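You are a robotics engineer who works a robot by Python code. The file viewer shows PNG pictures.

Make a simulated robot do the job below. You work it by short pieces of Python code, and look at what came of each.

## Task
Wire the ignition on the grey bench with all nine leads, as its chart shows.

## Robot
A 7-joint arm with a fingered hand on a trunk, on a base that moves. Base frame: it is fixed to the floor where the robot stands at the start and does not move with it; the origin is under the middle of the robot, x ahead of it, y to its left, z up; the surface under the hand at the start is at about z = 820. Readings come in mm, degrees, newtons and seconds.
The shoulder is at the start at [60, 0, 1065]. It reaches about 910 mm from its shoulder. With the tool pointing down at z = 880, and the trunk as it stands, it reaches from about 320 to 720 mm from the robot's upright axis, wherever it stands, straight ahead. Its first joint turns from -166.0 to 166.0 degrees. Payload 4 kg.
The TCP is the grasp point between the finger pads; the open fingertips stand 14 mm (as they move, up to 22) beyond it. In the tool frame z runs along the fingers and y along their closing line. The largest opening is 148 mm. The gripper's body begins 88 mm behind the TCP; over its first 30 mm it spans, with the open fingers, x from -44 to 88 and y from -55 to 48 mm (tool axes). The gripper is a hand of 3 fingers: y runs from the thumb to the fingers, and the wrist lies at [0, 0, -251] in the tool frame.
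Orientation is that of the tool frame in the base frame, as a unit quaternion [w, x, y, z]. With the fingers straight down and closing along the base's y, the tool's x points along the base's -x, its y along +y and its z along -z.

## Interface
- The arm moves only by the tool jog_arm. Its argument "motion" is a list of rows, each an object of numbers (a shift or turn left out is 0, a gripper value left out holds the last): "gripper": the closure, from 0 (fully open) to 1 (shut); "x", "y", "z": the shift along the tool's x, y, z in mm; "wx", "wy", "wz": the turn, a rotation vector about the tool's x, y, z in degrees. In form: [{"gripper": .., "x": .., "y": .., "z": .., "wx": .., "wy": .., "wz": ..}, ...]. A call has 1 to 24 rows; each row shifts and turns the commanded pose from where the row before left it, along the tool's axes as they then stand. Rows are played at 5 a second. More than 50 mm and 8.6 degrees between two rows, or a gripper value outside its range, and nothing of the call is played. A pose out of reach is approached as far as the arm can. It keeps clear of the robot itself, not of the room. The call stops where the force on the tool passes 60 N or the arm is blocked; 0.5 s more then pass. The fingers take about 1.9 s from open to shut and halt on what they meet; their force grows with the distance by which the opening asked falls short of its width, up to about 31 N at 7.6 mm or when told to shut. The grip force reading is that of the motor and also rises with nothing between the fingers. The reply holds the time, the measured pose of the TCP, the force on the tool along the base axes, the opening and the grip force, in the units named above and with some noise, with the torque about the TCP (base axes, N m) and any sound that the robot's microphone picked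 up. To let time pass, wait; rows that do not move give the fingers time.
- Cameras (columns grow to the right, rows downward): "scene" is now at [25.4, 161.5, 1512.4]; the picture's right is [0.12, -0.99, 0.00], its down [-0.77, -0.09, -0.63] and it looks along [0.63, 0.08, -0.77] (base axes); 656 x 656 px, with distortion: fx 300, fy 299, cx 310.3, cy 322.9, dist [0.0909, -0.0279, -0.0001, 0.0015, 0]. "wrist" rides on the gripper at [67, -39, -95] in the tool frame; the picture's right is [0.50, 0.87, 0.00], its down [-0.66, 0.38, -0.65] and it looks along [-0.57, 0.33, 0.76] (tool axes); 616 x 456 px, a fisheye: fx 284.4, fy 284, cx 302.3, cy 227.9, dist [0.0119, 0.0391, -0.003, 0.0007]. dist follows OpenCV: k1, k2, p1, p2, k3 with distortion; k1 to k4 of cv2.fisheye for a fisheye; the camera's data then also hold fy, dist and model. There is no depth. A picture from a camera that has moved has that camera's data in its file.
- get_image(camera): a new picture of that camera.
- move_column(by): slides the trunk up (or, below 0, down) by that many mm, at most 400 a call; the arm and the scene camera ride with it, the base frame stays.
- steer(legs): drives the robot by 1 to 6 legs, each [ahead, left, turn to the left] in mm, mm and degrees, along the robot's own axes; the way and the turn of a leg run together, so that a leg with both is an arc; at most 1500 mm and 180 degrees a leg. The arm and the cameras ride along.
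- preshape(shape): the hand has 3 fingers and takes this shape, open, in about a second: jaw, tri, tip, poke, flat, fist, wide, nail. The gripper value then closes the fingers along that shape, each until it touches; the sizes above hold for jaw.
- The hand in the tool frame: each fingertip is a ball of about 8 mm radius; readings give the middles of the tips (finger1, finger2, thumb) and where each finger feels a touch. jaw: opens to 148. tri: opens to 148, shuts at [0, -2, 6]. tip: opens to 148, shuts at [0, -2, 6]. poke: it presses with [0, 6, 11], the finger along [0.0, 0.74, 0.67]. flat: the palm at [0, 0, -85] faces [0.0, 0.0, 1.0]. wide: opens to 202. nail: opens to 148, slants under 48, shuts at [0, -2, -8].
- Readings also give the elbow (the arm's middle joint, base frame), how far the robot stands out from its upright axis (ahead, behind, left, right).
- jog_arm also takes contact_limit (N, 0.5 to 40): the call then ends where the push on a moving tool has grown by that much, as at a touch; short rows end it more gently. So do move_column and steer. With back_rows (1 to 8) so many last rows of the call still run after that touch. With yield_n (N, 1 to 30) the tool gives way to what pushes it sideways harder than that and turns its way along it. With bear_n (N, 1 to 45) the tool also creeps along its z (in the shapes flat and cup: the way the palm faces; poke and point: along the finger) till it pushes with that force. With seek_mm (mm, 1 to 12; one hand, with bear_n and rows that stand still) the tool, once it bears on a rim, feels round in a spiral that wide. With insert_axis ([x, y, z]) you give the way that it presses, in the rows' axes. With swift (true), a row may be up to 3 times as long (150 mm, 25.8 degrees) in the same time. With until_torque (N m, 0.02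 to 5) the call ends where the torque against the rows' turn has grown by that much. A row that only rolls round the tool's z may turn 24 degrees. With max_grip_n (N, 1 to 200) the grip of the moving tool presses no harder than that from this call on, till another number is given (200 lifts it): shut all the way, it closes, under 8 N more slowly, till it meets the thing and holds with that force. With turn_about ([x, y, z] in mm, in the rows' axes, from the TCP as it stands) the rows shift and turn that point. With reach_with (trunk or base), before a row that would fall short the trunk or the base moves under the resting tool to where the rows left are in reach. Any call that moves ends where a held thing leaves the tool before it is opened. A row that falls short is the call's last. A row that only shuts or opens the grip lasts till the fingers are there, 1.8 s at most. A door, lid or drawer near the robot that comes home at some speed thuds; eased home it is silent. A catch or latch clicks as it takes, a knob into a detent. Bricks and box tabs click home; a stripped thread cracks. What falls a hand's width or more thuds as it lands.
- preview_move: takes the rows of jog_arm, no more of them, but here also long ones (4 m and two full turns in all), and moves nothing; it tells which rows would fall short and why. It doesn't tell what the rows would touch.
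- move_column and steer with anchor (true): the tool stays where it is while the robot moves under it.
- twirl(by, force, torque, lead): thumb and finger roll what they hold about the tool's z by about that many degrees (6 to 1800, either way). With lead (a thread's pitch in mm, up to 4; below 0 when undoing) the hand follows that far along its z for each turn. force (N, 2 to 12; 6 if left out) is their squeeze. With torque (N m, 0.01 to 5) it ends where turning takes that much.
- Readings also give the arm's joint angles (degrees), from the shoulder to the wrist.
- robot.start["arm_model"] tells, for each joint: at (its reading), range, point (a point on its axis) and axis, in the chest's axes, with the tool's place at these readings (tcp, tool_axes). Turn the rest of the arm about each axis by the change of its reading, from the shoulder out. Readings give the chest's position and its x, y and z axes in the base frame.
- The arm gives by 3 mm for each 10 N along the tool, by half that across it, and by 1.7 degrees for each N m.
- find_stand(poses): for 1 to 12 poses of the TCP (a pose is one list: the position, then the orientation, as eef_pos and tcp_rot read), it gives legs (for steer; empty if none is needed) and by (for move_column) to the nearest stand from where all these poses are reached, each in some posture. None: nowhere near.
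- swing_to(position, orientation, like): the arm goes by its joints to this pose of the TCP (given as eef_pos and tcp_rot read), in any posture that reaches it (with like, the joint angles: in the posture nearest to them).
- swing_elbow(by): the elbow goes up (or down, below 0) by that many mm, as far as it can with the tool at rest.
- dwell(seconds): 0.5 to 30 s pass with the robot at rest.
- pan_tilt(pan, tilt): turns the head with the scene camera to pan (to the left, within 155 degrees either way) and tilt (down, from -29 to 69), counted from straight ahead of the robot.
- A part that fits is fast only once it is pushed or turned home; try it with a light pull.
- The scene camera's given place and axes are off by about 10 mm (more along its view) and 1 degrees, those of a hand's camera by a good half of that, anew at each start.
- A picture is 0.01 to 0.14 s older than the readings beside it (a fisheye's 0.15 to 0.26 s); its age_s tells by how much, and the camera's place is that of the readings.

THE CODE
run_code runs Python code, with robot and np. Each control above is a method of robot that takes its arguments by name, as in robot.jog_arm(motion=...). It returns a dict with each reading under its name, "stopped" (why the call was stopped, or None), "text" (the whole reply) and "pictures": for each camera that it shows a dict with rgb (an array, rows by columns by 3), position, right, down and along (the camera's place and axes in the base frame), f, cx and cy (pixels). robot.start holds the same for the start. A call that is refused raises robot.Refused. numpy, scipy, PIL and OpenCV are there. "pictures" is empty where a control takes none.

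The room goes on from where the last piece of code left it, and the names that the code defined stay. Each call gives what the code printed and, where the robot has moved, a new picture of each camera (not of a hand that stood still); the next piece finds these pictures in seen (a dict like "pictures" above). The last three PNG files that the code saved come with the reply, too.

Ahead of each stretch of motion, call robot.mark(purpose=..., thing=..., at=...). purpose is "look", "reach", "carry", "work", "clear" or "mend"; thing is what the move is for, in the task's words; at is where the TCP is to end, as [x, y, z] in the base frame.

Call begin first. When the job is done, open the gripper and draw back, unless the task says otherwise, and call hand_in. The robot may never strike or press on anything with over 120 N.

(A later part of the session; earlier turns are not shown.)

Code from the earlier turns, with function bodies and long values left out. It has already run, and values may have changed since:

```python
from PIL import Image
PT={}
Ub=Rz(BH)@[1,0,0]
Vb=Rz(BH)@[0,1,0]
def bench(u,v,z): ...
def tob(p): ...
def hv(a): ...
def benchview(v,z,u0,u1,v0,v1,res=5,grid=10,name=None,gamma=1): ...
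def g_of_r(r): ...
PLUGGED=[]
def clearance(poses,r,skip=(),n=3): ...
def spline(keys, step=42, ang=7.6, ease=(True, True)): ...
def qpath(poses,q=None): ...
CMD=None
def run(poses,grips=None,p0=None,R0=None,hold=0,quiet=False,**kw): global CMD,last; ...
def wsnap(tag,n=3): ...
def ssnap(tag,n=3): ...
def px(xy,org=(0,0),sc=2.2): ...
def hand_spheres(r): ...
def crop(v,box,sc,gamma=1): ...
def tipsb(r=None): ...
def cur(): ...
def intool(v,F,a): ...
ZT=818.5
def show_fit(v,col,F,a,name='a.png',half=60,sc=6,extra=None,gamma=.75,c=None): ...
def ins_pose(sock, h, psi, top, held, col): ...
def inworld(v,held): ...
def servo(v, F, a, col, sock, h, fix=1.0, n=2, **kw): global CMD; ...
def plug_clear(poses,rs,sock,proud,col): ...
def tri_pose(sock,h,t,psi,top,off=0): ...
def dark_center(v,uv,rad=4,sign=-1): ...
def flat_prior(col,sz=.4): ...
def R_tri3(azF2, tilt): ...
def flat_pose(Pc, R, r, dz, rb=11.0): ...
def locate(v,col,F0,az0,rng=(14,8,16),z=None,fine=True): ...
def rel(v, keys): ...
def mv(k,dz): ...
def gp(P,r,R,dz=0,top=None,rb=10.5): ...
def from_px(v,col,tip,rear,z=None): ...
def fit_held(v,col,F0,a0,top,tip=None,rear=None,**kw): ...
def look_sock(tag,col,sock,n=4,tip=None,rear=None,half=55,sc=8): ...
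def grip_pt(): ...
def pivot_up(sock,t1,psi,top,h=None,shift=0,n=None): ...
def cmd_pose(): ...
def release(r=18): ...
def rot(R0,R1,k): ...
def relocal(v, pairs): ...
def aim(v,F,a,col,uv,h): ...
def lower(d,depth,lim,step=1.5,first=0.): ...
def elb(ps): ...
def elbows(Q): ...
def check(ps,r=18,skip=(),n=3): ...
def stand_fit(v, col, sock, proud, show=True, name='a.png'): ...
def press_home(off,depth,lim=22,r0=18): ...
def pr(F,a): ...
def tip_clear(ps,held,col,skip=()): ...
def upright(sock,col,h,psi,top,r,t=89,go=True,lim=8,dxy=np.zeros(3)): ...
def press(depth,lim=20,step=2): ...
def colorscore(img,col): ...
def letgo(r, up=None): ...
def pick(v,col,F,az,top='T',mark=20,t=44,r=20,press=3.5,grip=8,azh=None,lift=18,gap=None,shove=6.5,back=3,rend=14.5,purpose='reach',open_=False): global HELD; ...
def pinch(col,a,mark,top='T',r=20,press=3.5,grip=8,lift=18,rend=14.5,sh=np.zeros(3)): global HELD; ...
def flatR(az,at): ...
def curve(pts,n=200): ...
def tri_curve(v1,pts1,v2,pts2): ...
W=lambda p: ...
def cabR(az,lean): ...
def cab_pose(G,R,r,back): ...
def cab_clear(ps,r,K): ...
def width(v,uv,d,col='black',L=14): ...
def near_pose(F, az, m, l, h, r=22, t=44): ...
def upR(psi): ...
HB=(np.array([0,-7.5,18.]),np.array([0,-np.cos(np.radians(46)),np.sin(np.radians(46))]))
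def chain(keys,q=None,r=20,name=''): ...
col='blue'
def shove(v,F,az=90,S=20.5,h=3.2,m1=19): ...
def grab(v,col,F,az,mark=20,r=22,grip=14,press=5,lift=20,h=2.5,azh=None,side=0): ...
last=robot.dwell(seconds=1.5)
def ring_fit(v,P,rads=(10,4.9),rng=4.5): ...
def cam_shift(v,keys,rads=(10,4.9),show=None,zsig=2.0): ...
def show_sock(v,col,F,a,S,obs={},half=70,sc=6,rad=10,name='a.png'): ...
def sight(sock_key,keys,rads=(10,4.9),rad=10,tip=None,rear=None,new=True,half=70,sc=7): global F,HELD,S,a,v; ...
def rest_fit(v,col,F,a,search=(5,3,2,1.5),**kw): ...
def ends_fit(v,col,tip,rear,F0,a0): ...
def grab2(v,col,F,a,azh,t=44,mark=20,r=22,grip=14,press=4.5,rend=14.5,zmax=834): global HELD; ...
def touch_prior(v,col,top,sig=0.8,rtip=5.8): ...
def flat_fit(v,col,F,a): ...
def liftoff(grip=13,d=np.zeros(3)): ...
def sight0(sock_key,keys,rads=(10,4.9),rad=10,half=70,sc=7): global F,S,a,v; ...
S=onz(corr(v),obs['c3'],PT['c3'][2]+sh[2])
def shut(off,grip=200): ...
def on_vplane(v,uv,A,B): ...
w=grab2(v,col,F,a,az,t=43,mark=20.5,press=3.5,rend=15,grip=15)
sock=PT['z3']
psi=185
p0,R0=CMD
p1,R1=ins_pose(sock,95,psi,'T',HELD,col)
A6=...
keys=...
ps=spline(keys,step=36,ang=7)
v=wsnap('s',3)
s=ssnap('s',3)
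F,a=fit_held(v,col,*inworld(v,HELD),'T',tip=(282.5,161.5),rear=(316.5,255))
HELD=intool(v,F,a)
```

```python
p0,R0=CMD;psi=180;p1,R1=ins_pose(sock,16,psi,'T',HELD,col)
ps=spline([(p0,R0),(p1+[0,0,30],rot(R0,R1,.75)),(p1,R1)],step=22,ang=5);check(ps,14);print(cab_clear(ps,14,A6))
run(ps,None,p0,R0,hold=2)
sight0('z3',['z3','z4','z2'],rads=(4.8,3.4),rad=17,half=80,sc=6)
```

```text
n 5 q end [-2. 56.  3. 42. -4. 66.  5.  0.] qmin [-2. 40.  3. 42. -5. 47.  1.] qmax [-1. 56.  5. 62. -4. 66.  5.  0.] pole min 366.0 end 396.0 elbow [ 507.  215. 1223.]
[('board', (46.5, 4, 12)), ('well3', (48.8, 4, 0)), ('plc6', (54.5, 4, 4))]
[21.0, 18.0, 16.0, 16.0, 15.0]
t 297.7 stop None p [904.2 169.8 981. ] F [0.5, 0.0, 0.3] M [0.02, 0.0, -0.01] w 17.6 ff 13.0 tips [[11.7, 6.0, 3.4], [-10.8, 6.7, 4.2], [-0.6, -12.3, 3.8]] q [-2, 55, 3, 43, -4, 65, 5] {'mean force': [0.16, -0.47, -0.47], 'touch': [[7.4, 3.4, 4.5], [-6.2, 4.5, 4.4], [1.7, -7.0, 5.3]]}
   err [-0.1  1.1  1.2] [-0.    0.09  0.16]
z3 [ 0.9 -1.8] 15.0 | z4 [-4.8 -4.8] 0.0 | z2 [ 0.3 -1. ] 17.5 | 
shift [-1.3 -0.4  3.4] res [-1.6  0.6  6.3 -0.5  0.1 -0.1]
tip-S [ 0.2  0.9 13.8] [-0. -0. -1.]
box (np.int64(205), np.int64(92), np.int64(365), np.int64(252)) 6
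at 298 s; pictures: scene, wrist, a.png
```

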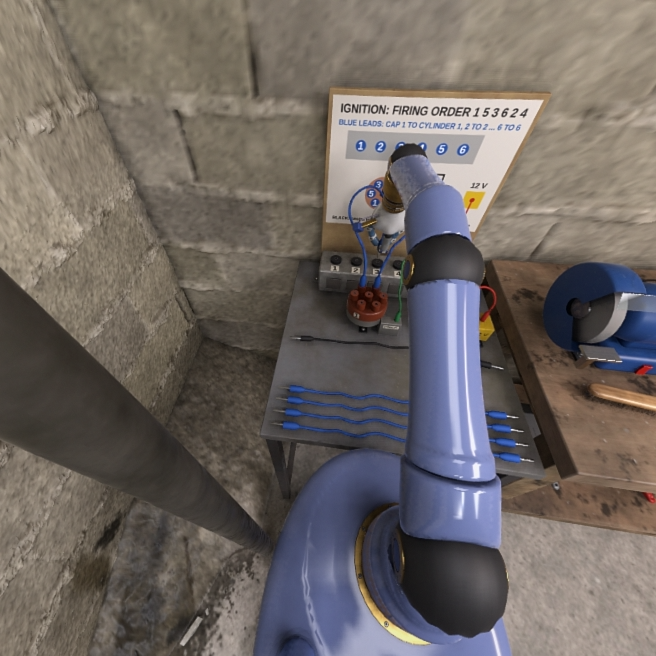

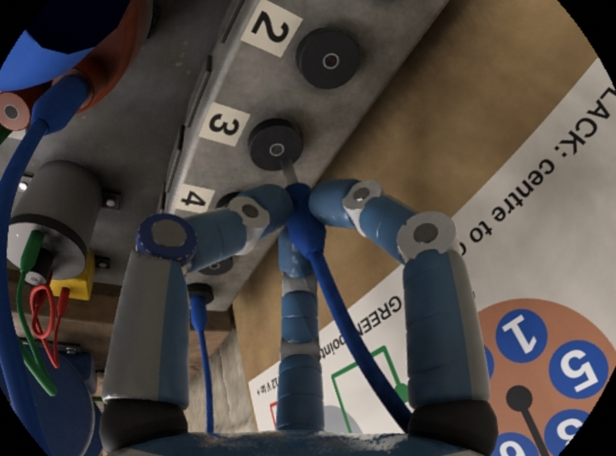

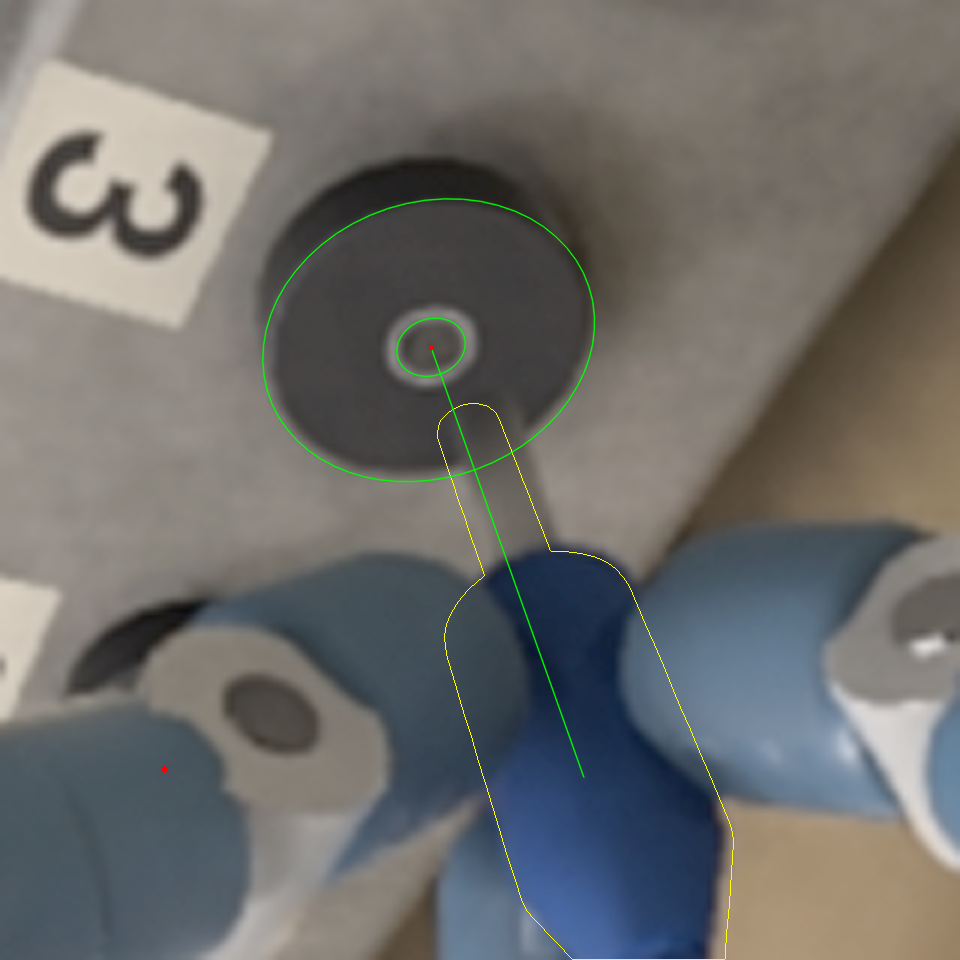

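```python
sight('z3',['z3','z2'],rads=(4.8,3.4),rad=17,new=False,tip=px((486,414),(205,92),6),rear=(314,255),half=80,sc=6)
```

```text
z3 [ 0.9 -1.8] 15.0 | z2 [ 0.3 -1. ] 17.5 | 
shift [ 0.1 -1.   1. ] res [-0.5 -0.4  0.4  0.3]
(65, 0.37) F_tool [ 0.4 -3.5 21.5] t 74.9 skew -1.5 marks [19.6, 19.6, 14.8] dist [12.6, 12.0, 13.1]
tip-S [ 1.6  2.5 15.4] [ 0.04  0.02 -1.  ]
box (np.int64(206), np.int64(92), np.int64(366), np.int64(252)) 6
at 298 s; pictures: a.png
```

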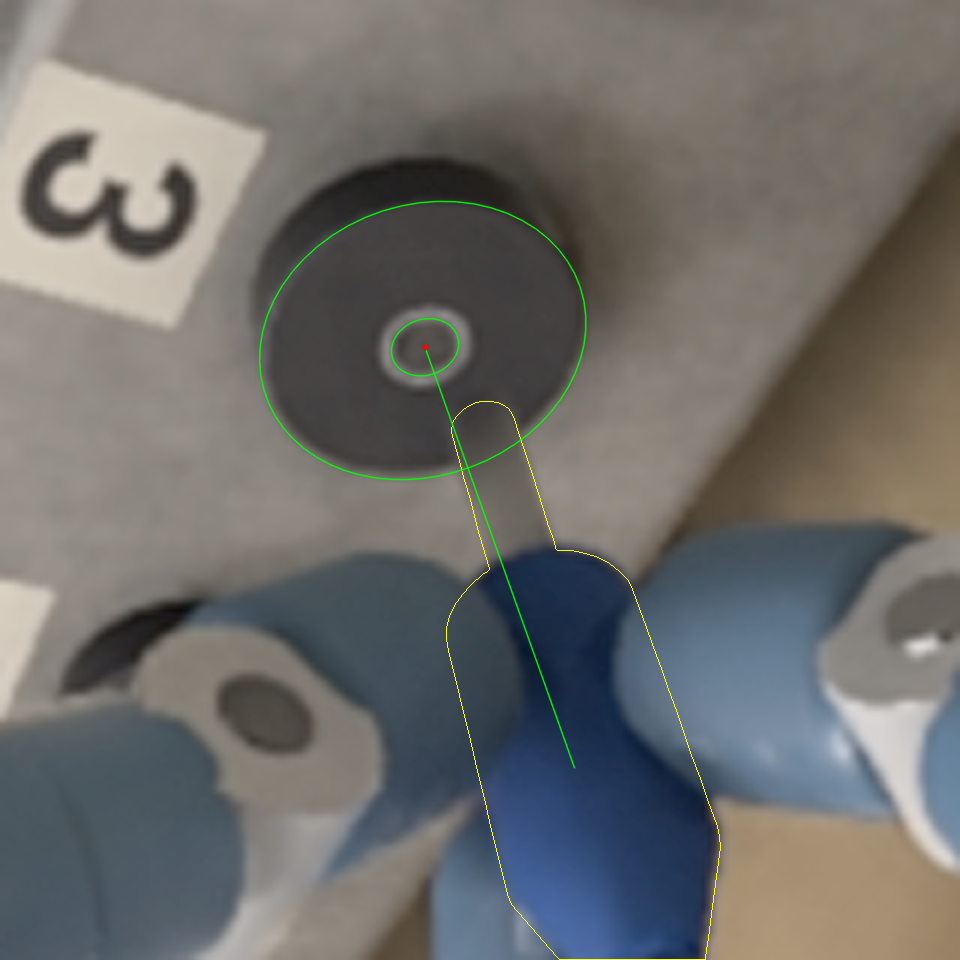

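```python
robot.mark(purpose='work',thing='blue lead into cylinder 3',at=list(v['tcp']-[0,0,45]))
servo(v,F,a,col,S,3.5,fix=.8,n=2,hold=2)
sight0('z3',['z3','z2'],rads=(4.8,3.4),rad=17,half=60,sc=8)
```

```text
t 298.8 stop None p [903.5 167.  969.4] F [-0.1, -0.7, 0.0] M [0.0, -0.02, -0.01] w 17.6 ff 14.2 tips [[11.7, 6.0, 3.4], [-10.4, 4.8, 4.6], [-0.6, -12.3, 3.8]] q [-2, 58, 3, 39, -5, 68, 4] {'mean force': [0.19, 0.07, 0.22], 'touch': [[7.6, 3.9, 4.2], [-6.4, 4.0, 4.1], [1.8, -7.2, 5.1]]}
   err [-0.7 -1.   0.2] [ 0.21 -0.09 -0.09]
z3 [ 0.3 -1.6] 12.6 | z2 [-0.2 -0.8] 18.1 | 
shift [-0.5 -0.7  1.3] res [-0.4 -0.4  0.3  0.3]
tip-S [ 0.1 -1.1  3.4] [ 0.01  0.01 -1.  ]
box (np.int64(230), np.int64(115), np.int64(350), np.int64(235)) 8
at 299 s; pictures: scene, wrist, a.png
```

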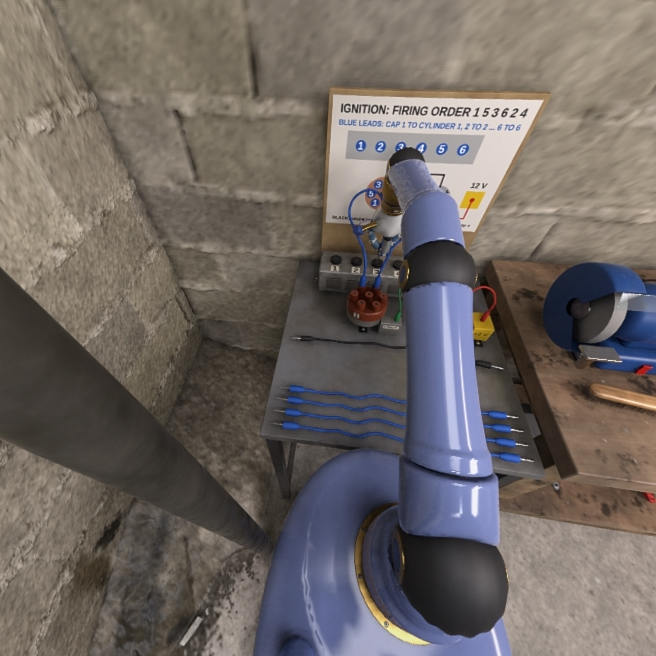

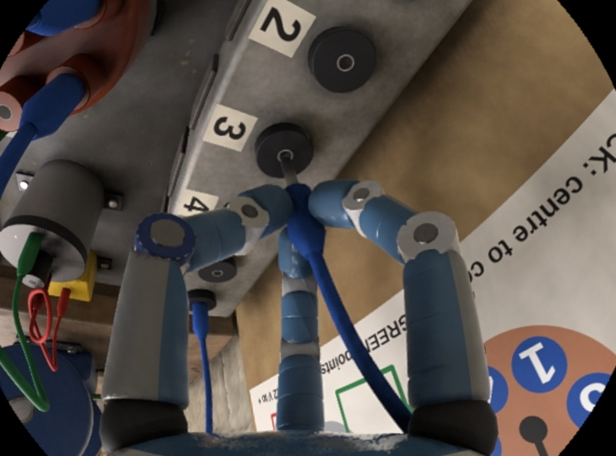

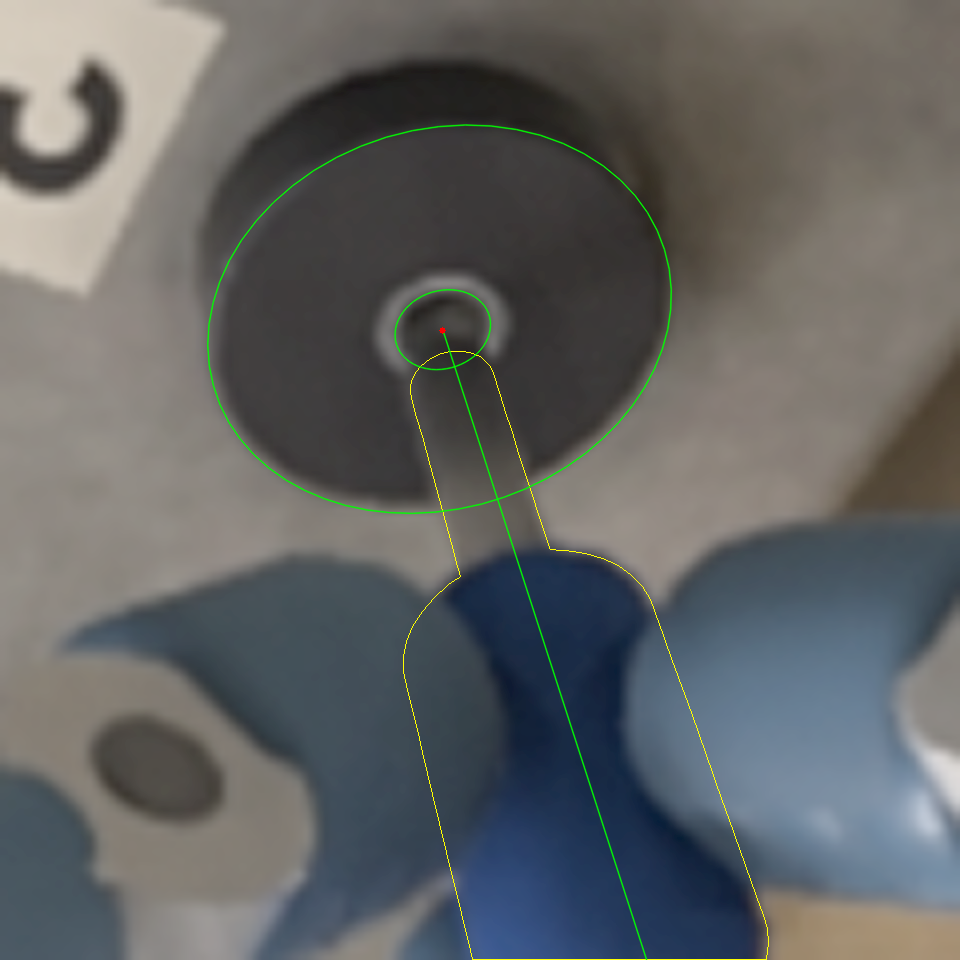

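```python
def insert_press(d,h,grip=24):
    pa=cur()[0];lower(d,h+16,4,step=2);dz=pa[2]-cur()[0][2]-h;print('in by',round(dz,1))
    if dz<6.5: print('NOT IN');return False
    p1,R0=cmd_pose();pa=cur()[0];n=int(np.ceil((30-dz+8)/2.5))
    run([(p1-[0,0,2.5*(i+1)],R0) for i in range(n)],[1]*n,p1,R0,contact_limit=20,max_grip_n=grip);print('HEARD',last.get('heard'),'moved',(cur()[0]-pa).round(1))
    return last.get('heard')
d=-(F+30*a-S)*0.7;d[2]=0
insert_press(d,(F+30*a-S)[2])
v=wsnap('s',3);s=ssnap('s',3);Image.fromarray(crop(s,(310,150,490,330),5,.7)).save('b.png')
```

```text
t 301.7 stop stopped in row 11: the force on the tool changed by as much as was asked; the commanded pose now lies on the row's line, as far along as the tool got p [901.9 167.9 953.2] F [1.0, 0.5, 1.6] M [0.01, -0.01, 0.01] w 18.4 ff 13.5 tips [[11.7, 6.0, 3.4], [-10.0, 6.0, 4.1], [-0.6, -12.3, 3.8]] q [-2, 58, 3, 41, -5, 65, 4] {'touch': [[8.1, 3.3, 3.8], [-5.9, 3.7, 4.2], [2.1, -7.5, 5.4]], 'stopped in row 11': "the force on the tool changed by as much as was asked; the commanded pose now lies on the row's line, as far along as the tool got"}
   err [-1.6  0.4  3.8] [0.05 0.07 0.  ]
moved [ -1.4   0.4 -16.1]
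in by 12.7
t 304.4 stop None p [903.7 166.5 932.6] F [-0.8, 1.5, 13.9] M [0.02, 0.02, 0.02] w 19.0 ff 23.8 tips [[12.5, 7.1, 2.4], [-10.1, 5.6, 2.9], [0.2, -11.3, 3.2]] q [-2, 58, 3, 44, -5, 62, 5] {'touch': [[7.9, 5.0, 3.2], [-4.6, 5.1, 3.9], [1.1, -5.9, 3.8]], 'heard': 'snap'}
   err [ 0.7 -1.1  7.1] [-0.02 -0.29  0.05]
HEARD snap moved [  1.    0.2 -20.3]
at 304 s; pictures: scene, wrist, b.png
```

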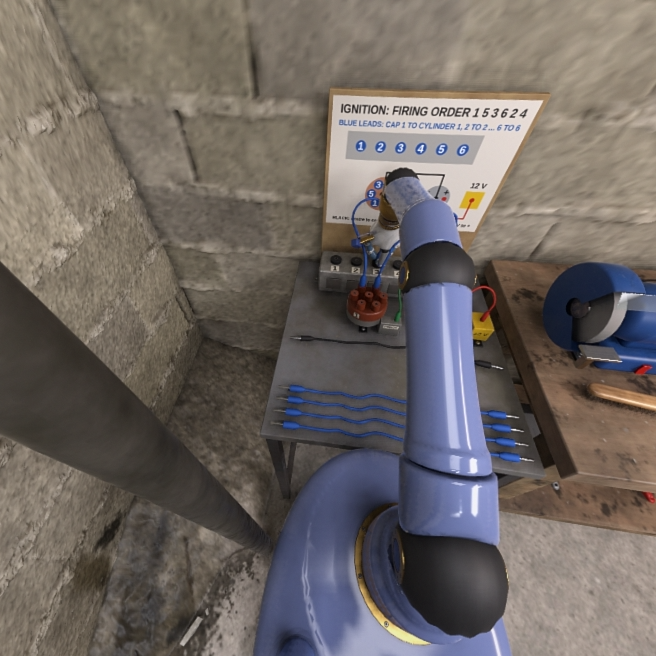

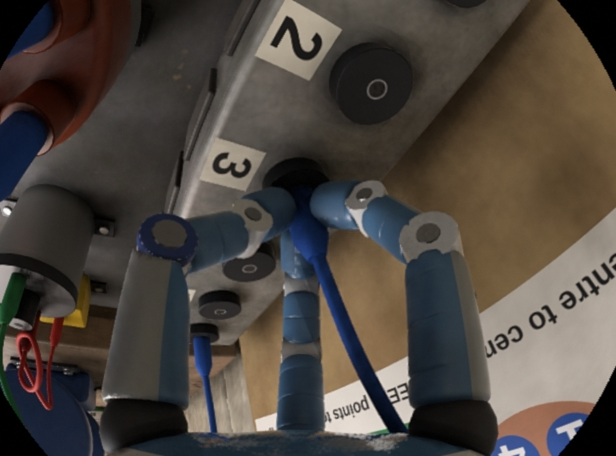

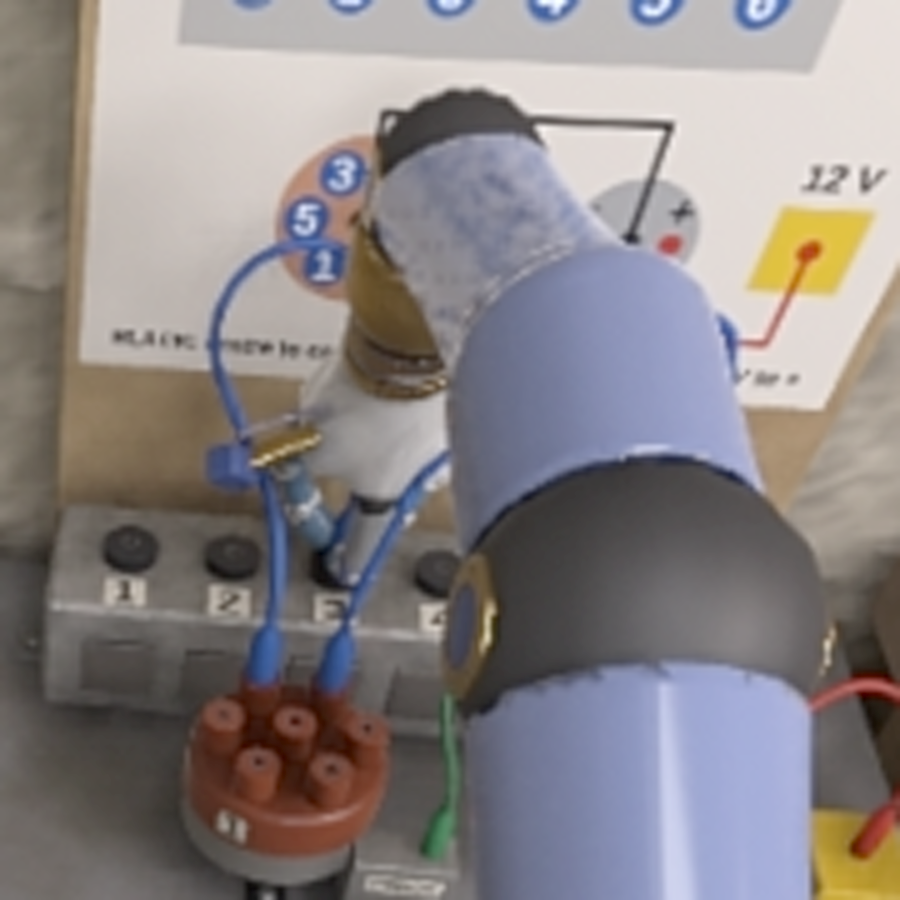

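```python
PLUGGED.append('z3')
Image.fromarray(benchview(s,ZT+8,0,290,130,320,res=3,grid=10,gamma=.7)).save('b.png')
R_=[locate(s,'blue',bench(u,244,ZT+8),90,rng=(10,6,8)) for u in (111,80)]
F,a,az=R_[0];F=bench(110.5,245,ZT+8);az=90
p0,R0=cur();kH=near_pose(F,az,38,15,16)
keys=[(p0,R0),(p0+[0,0,25]-3*Ub,R0),(p0+[0,0,60]-16*Ub,R0),(bench(470,35,1085),R0),(bench(400,35,1160),rot(R0,kH[1],.05)),(bench(290,80,1130),rot(R0,kH[1],.3)),(bench(160,170,960),rot(R0,kH[1],.8)),(kH[0]+[0,0,28],kH[1]),kH]
ps=spline(keys,step=44,ang=8);check(ps,22);print(cab_clear(ps,22,A6))
q=qpath(ps)[-1][:7]
for u,azh in ((110,90),(80,90),(80,105),(50,90),(50,110),(20,110),(20,120)):
    k=near_pose(bench(u,245,ZT+8),azh,36,15,3);print(u,azh,qpath(spline([kH,k]),q)[-1].round(0))
kP=near_pose(bench(134,245,ZT+8),87,19,19,0);q=qpath(spline([kH,kP]),q)[-1][:7]
for psi in (95,105,120,135):
    kI=ins_pose(PT['c2'],-11,psi,'T',HB,'blue');chain([kP,(kI[0]+[0,0,30]-60*Ub+60*Vb,rot(kP[1],kI[1],.7)),kI],q,name='c2 %d'%psi);print(clearance([kI],14),clearance([tri_pose(PT['c2'],16,89,psi,'T')],13),clearance([tri_pose(PT['c2'],18,89,psi,'T')],21))
```

```text
locate blue score 0.83 (48, 0.3) F [109.9 245.8 826.5] az 88.6 pitch -0.1
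locate blue score 0.83 (51, 0.25) F [ 80.6 245.5 826.5] az 89.0 pitch -0.0
n 21 q end [  5.  29.  11. 138.  78.  40.  21.   0.] qmin [-2. 12.  3. 37. -5. 40.  4.] qmax [  5.  58.  11. 138.  78.  85.  46.   0.] pole min 308.0 end 352.0 elbow [ 400.  211. 1342.]
[('plz3', (2.6, 0, 8)), ('table', (18.5, 20, 8)), ('well3', (22.3, 0, 0))]
[13.0, 8.0, 6.0, 16.0, 25.0, 35.0, 54.0, 73.0, 98.0, 121.0, 139.0, 149.0, 150.0, 154.0, 162.0, 175.0, 190.0, 212.0, 225.0, 222.0, 221.0]
110 90 [  5.  32.  11. 137.  81.  39.  18.   0.]
80 90 [  5.  30.  12. 143.  86.  38.  11.   0.]
80 105 [  2.  33.   9. 133.  64.  44.  22.   0.]
50 90 [  5.  29.  12. 146.  86.  38.  10.   9.]
50 110 [  1.  32.  10. 135.  62.  44.  20.   0.]
20 110 [  2.  31.  11. 141.  66.  41.  15.   0.]
20 120 [ -1.  33.  10. 134.  54.  46.  21.   0.]
c2 95 n 13 q [-34.  49. -24.  72. -26.  73. 112.] err 0.1 lim [130.  69. 123.  14.  87.  42.  60.] pole 256.0 dq 22.0
[('plc6', (7.9, 0, 9)), ('twc2', (15.3, 0, 0)), ('twc0', (17.7, 0, 1))] [('twc2', (8.1, 0, 0)), ('plc6', (12.8, 0, 10)), ('twc0', (13.8, 0, 0))] [('twc0', (10.9, 0, 0)), ('twc2', (12.8, 0, 0)), ('plc6', (13.5, 0, 9))]
c2 105 n 13 q [-37.  44. -24.  82. -31.  63. 110.] err 0.1 lim [127.  74. 123.  14.  87.  51.  62.] pole 246.0 dq 21.0
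[('plc6', (7.2, 0, 9)), ('twc2', (15.3, 0, 0)), ('twc0', (18.1, 0, 1))] [('twc2', (8.1, 0, 0)), ('plc6', (8.5, 0, 10)), ('twc0', (14.2, 0, 0))] [('plc6', (9.2, 0, 9)), ('twc0', (11.5, 0, 0)), ('twc2', (12.8, 0, 0))]
c2 120 n 14 q [-39.  37. -25.  95. -39.  49. 106.] err 0.2 lim [125.  81. 122.  14.  87.  61.  66.] pole 231.0 dq 18.0
[('plc6', (7.5, 0, 9)), ('twc2', (15.3, 0, 0)), ('twc0', (19.5, 0, 1))] [('plc6', (2.4, 0, 10)), ('twc2', (8.1, 0, 0)), ('twc6', (15.4, 0, 8))] [('plc6', (2.1, 0, 10)), ('twc2', (12.8, 0, 0)), ('twc0', (13.4, 0, 0))]
c2 135 n 14 q [-41.  31. -27. 106. -49.  35. 103.] err 0.1 lim [123.  87. 120.  14.  87.  68.  69.] pole 226.0 dq 16.0
[('plc6', (9.4, 0, 9)), ('twc2', (15.3, 0, 0)), ('twc4', (18.1, 0, 1))] [('plc6', (-2.3, 0, 10)), ('twc2', (8.1, 0, 0)), ('twc6', (14.1, 0, 8))] [('plc6', (-3.1, 0, 10)), ('twc4', (11.5, 0, 0)), ('twc6', (11.6, 0, 8))]
at 304 s; pictures: b.png
```

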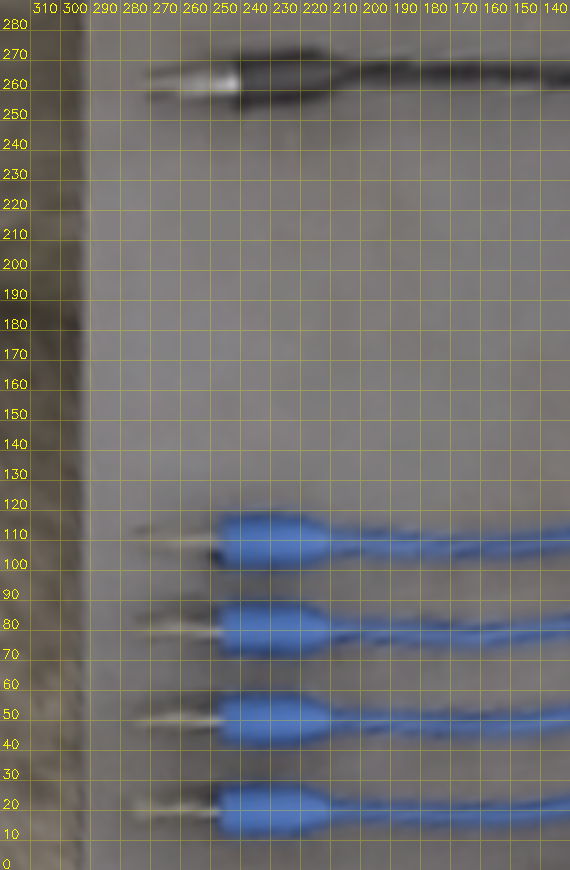

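```python
robot.mark(purpose='clear',thing='blue lead at cylinder 3',at=list(bench(400,35,1160)))
p0,R0=letgo(23)
keys=[(p0,R0),(p0+[0,0,25]-3*Ub,R0),(p0+[0,0,60]-16*Ub,R0),(bench(470,35,1085),R0),(bench(400,35,1165),rot(R0,kH[1],.05)),(bench(290,80,1135),rot(R0,kH[1],.3)),(bench(160,170,960),rot(R0,kH[1],.8)),(kH[0]+[0,0,28],kH[1]),kH]
ps=spline(keys,step=44,ang=8);k=int(np.argmin([np.linalg.norm(p-bench(400,35,1165)) for p,R in ps]))+1
run(ps[:k],None,p0,R0)
s=ssnap('s',3);Image.fromarray(crop(s,(310,150,490,330),5,.7)).save('b.png')
```

```text
t 308.0 stop None p [ 792.5  178.1 1165.4] F [0.0, -1.4, -0.8] M [0.0, 0.01, 0.04] w 29.7 ff 0.0 tips [[20.2, 11.7, 6.2], [-20.1, 10.7, 5.8], [-0.4, -22.9, 5.5]] q [-1, 33, 3, 49, -2, 85, 8] {}
   err [ 0.2 -0.5  0.5] [-0.37 -0.09 -0.09]
at 308 s; pictures: scene, wrist, b.png
```

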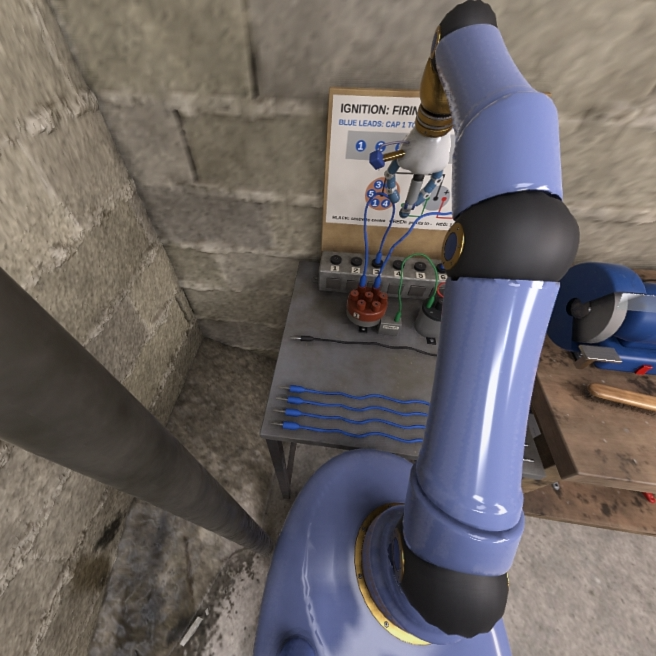

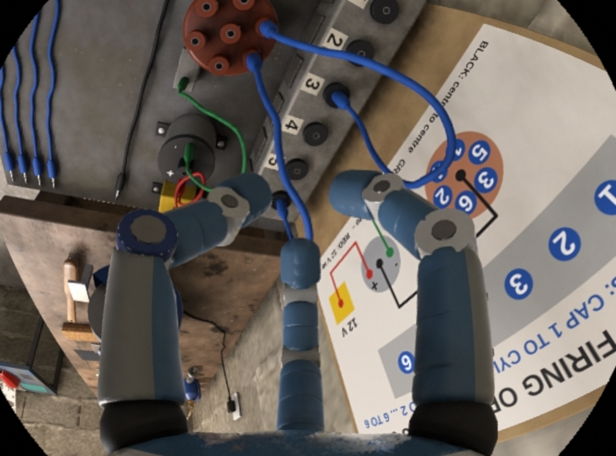

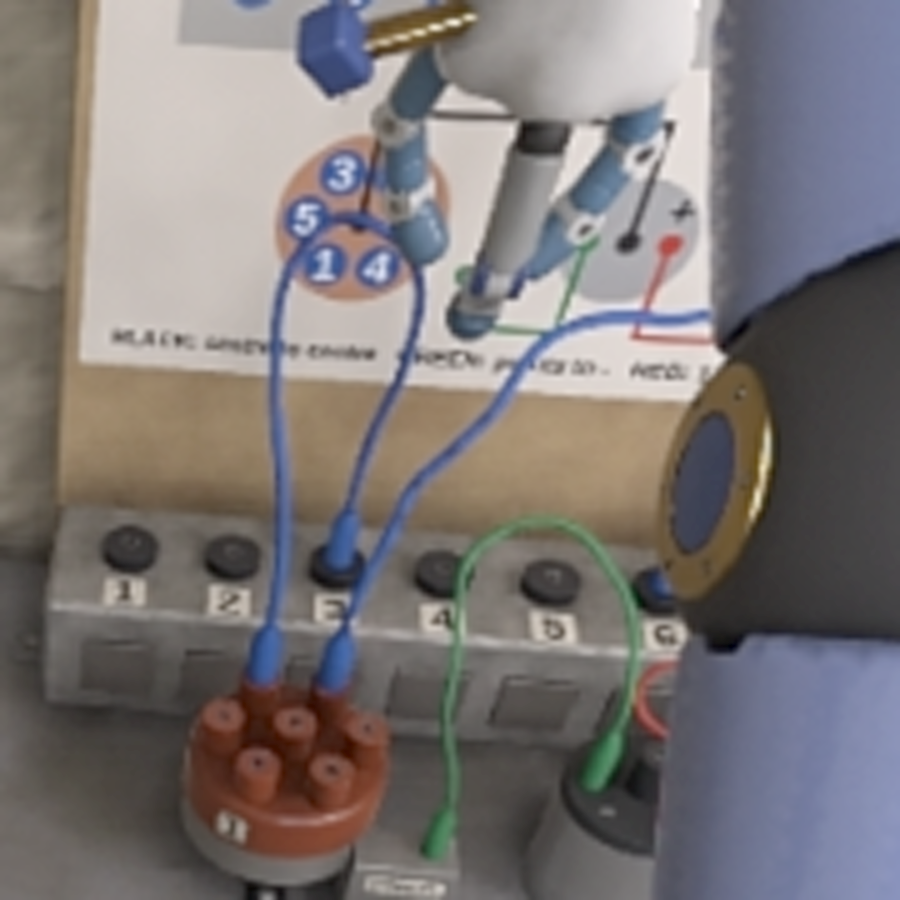

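```python
VA=wsnap('arch',3);SA=s
robot.mark(purpose='reach',thing='blue lead for cap 2, left plug',at=list(kH[0]))
run(ps[k:],[g_of_r(22)]*len(ps[k:]),hold=2)
v=wsnap('s',3);F,a,az=locate(v,col,bench(110,245,ZT+8),90,rng=(6,4,8));F,a,az=flat_fit(v,col,F,a);show_fit(v,col,F,a,half=90,sc=4,gamma=.6);print(tipsb())
```

```text
t 311.5 stop None p [543.5 399.6 857.2] F [-0.4, 0.0, -0.2] M [0.01, -0.04, 0.01] w 28.2 ff 0.0 tips [[18.9, 11.4, 6.6], [-19.1, 11.5, 5.7], [0.6, -21.9, 6.4]] q [4, 28, 10, 138, 78, 40, 22] {'mean force': [0.03, -0.04, -0.51]}
   err [-0.4  0.6  0.2] [-0.29  0.39 -0.21]
locate blue score 0.95 (96, 0.29) F [108.5 246.4 826.7] az 90.3 pitch -0.3
(94, 0.29) [108.4 246.5 826.5] 89.6
box (np.int64(204), np.int64(92), np.int64(384), np.int64(272)) sc 4
[array([132.9, 207.5, 844.4]), array([ 94.9, 206.9, 845.2]), array([114.8, 231.5, 867.7])]
at 311 s; pictures: scene, wrist, a.png
```

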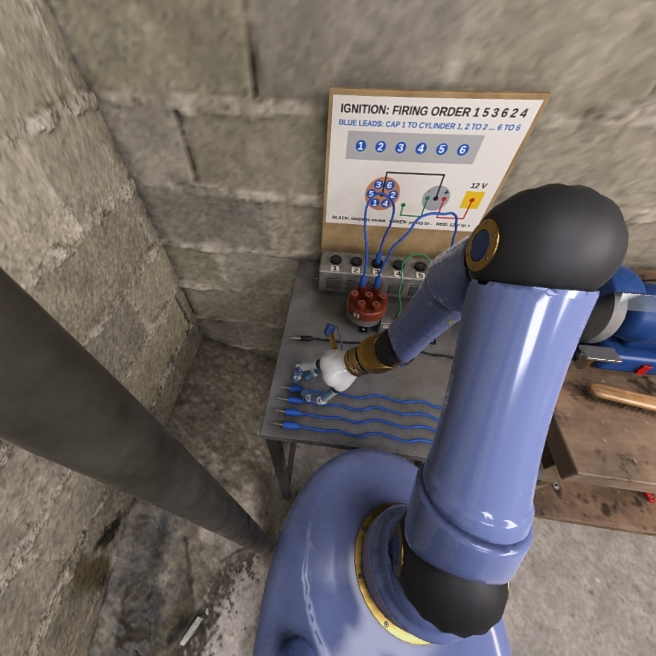

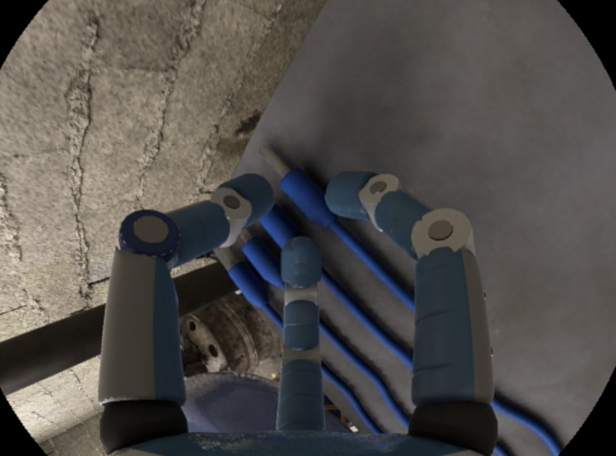

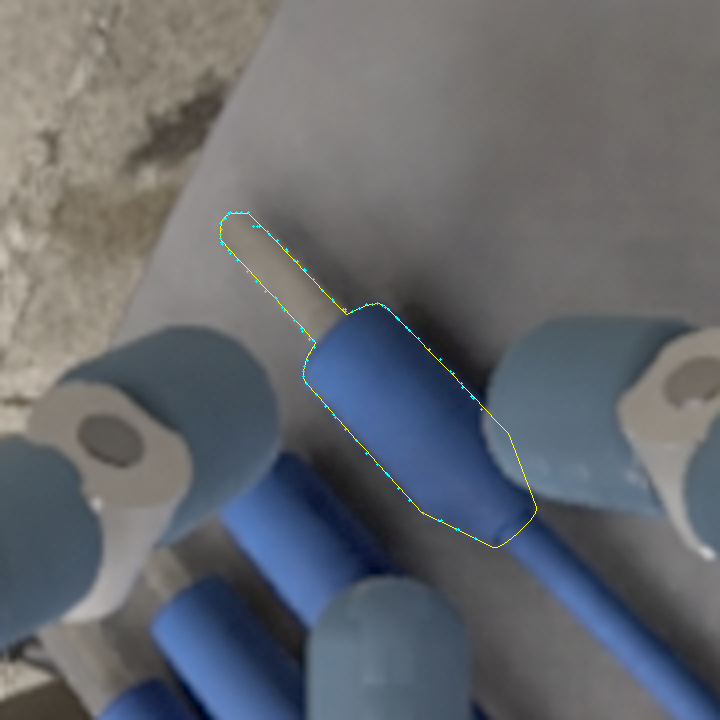

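```python
print(F,az,col,tob(cur()[0]))
```

```text
[543.89 435.29 826.52] 89.62014098526515 blue [114.21 211.26 856.84]
at 311 s; pictures: none, as the robot has not moved
```

```python
v=wsnap('a',2); s=ssnap('b',2) if True else None
```

```text
at 311 s; pictures: none, as the robot has not moved
```

```python
Image.fromarray(crop(v,(0,0,616,456),2,.8)).save('a.png')
Image.fromarray(crop(s,(100,100,560,560),2,.8)).save('b.png')
benchview(v,ZT+8,-10,180,150,310,res=5,name='c.png',gamma=.8);print(tipsb(),v['tips'])
```

```text
[array([132.9, 207.5, 844.4]), array([ 94.9, 206.9, 845.2]), array([114.8, 231.5, 867.6])] [[ 18.9  11.4   6.6]
 [-19.1  11.5   5.7]
 [  0.6 -21.9   6.4]]
at 311 s; pictures: a.png, b.png, c.png
```

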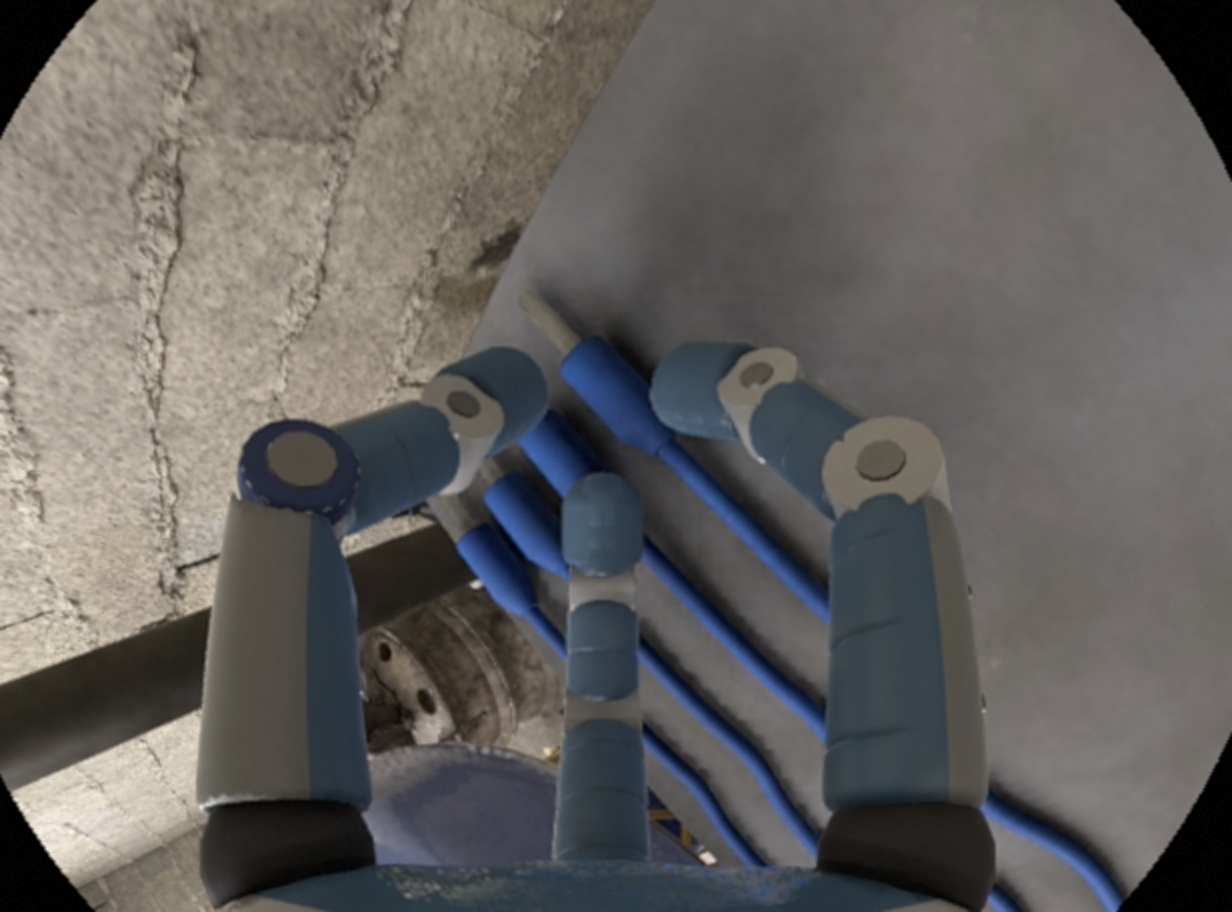

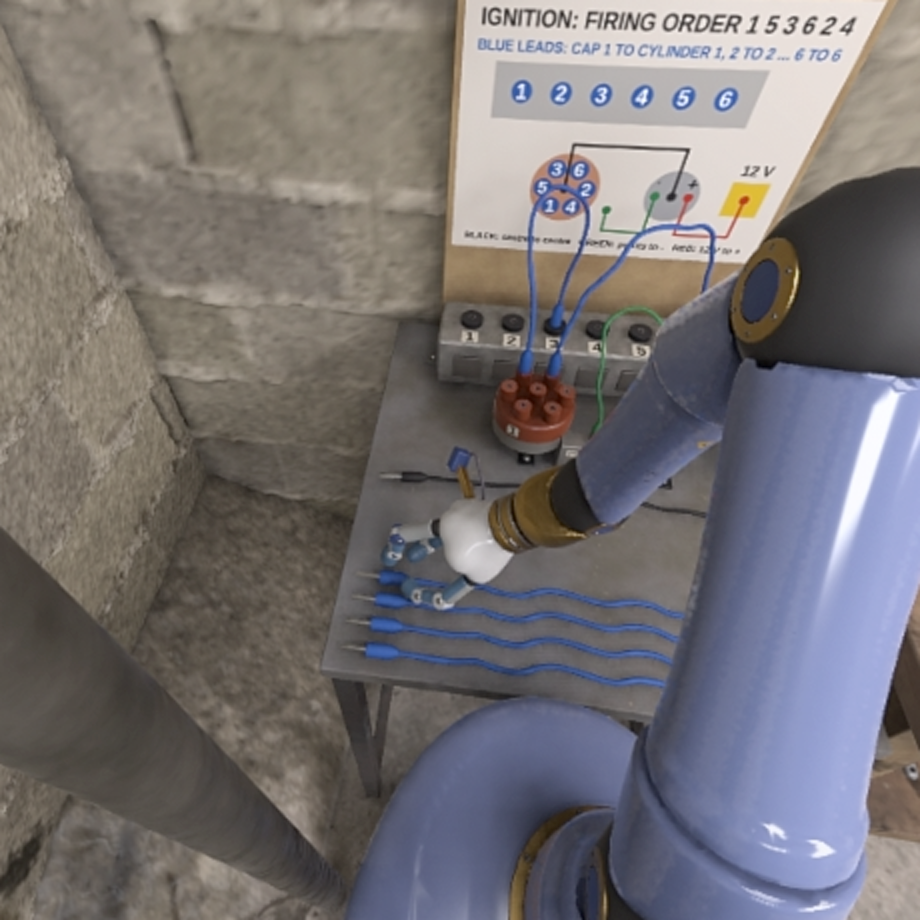

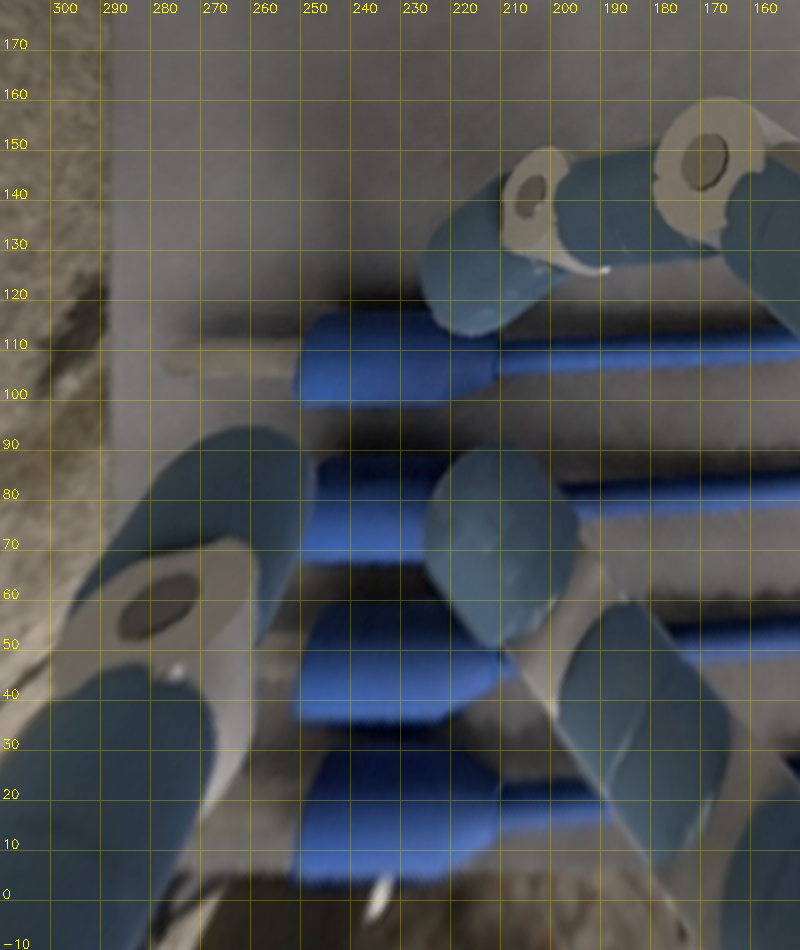

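```python
Sp=hand_spheres(22)
p,R=near_pose(F,90,19,19-28,0)
W=np.array([tob(x) for x in Sp[:,:3]@R.T+p]);low=W[:,2]-Sp[:,3]-ZT
for w,r_,l in zip(W,Sp[:,3],low):
    if l<25: print(w.round(0),r_.round(1),l.round(1))
```

```text
[156. 227. 829.] 8.0 2.5
[159. 219. 835.] 9.5 6.8
[164. 206. 843.] 10.5 14.4
[172. 194. 850.] 11.0 20.1
[180. 182. 856.] 13.0 24.2
[117. 227. 829.] 8.0 2.5
[114. 219. 835.] 9.5 6.8
[109. 206. 843.] 10.5 14.4
[101. 194. 850.] 11.0 20.1
[ 93. 182. 856.] 13.0 24.2
at 311 s; pictures: none, as the robot has not moved
```

```python
robot.mark(purpose='reach',thing='blue lead 2, left plug',at=list(near_pose(F,90,19,-9,3.7)[0]))
v=shove(v,F,az=90,S=28,h=3.4)
F1,a1,az1=locate(v,col,bench(136,245,826.5),84,rng=(14,14,20))
show_fit(v,col,F1,a1,half=80,sc=5)
benchview(v,ZT+8,-10,180,150,310,res=4,name='c.png',gamma=.8);
```

```text
[0.2, 0.5, -0.5] None [array([155. , 226.5, 833.5]), array([117.1, 225.5, 833.9]), array([136.5, 250.1, 856.7])]
locate blue score 0.88 (93, 0.32) F [130.9 254.5 826.8] az 87.8 pitch -0.4
box (np.int64(214), np.int64(117), np.int64(374), np.int64(277)) sc 5
at 314 s; pictures: scene, wrist, a.png, c.png
```

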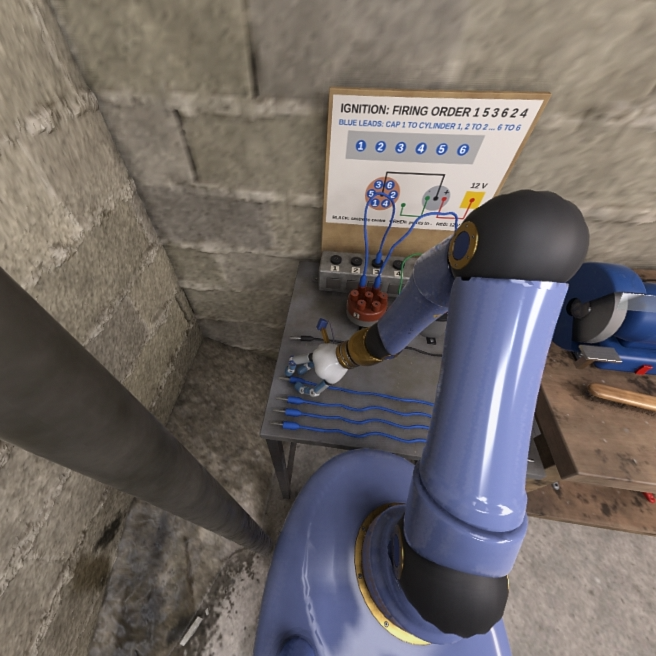

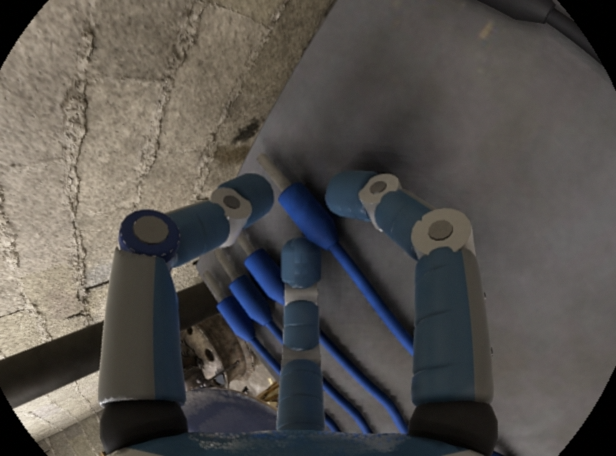

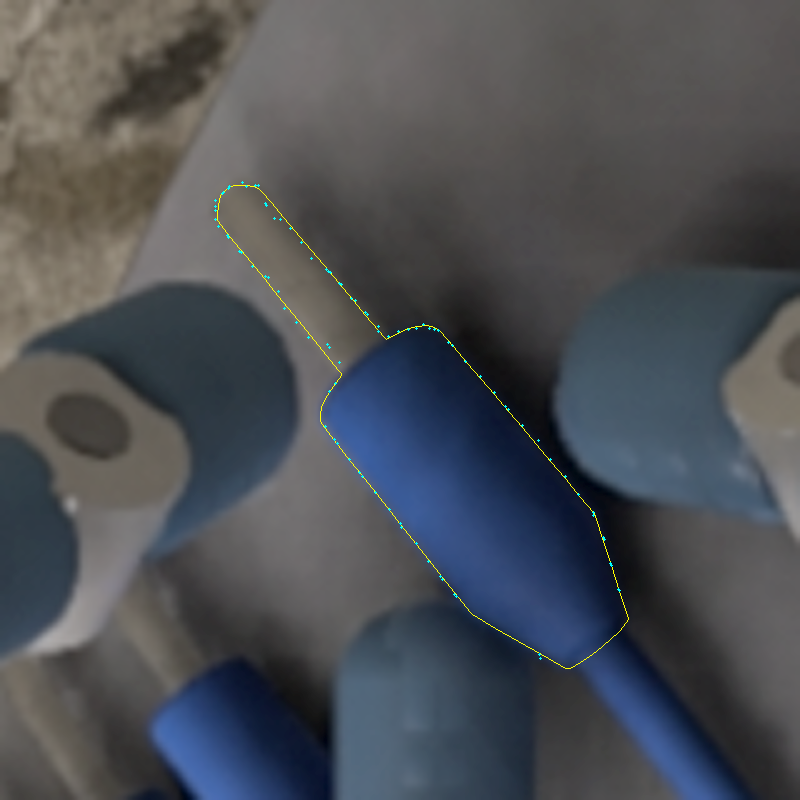

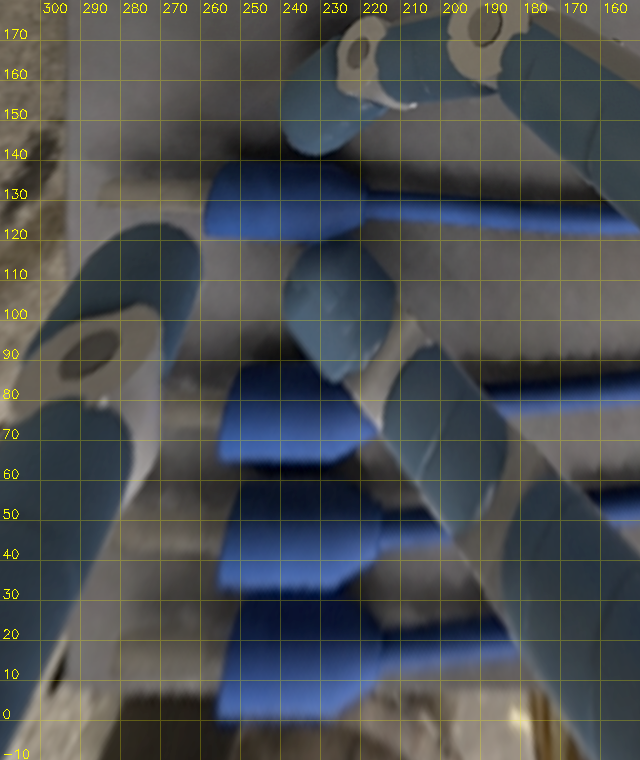

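```python
F,a,az=flat_fit(v,col,F1,a1)
robot.mark(purpose='reach',thing='blue lead 2, left plug',at=list(F-20*a))
w=grab2(v,col,F,a,az,mark=21,grip=13,press=4.5,zmax=831.8)
```

```text
(83, 0.29) [130.8 254.5 826.6] 87.4
touch True [0.4, -0.2, 1.3] [[15.9, 14.8, 15.5], [-15.1, 14.3, 14.9], None] [array([150.8, 232.7, 829.5]), array([112.2, 234.6, 829.4]), array([132.8, 257.4, 851.1])]
shut [-0.5, -0.2, -0.3] 12.8 [[7.1, 4.9, 3.5], [-6.8, 4.0, 2.9], [0.2, -6.3, 5.8]] [array([144.3, 236. , 829.7]), array([117.7, 237.3, 829. ]), array([130.8, 247.4, 841.9])]
box (np.int64(213), np.int64(121), np.int64(373), np.int64(281)) sc 5
at 317 s; pictures: scene, wrist, a.png
```

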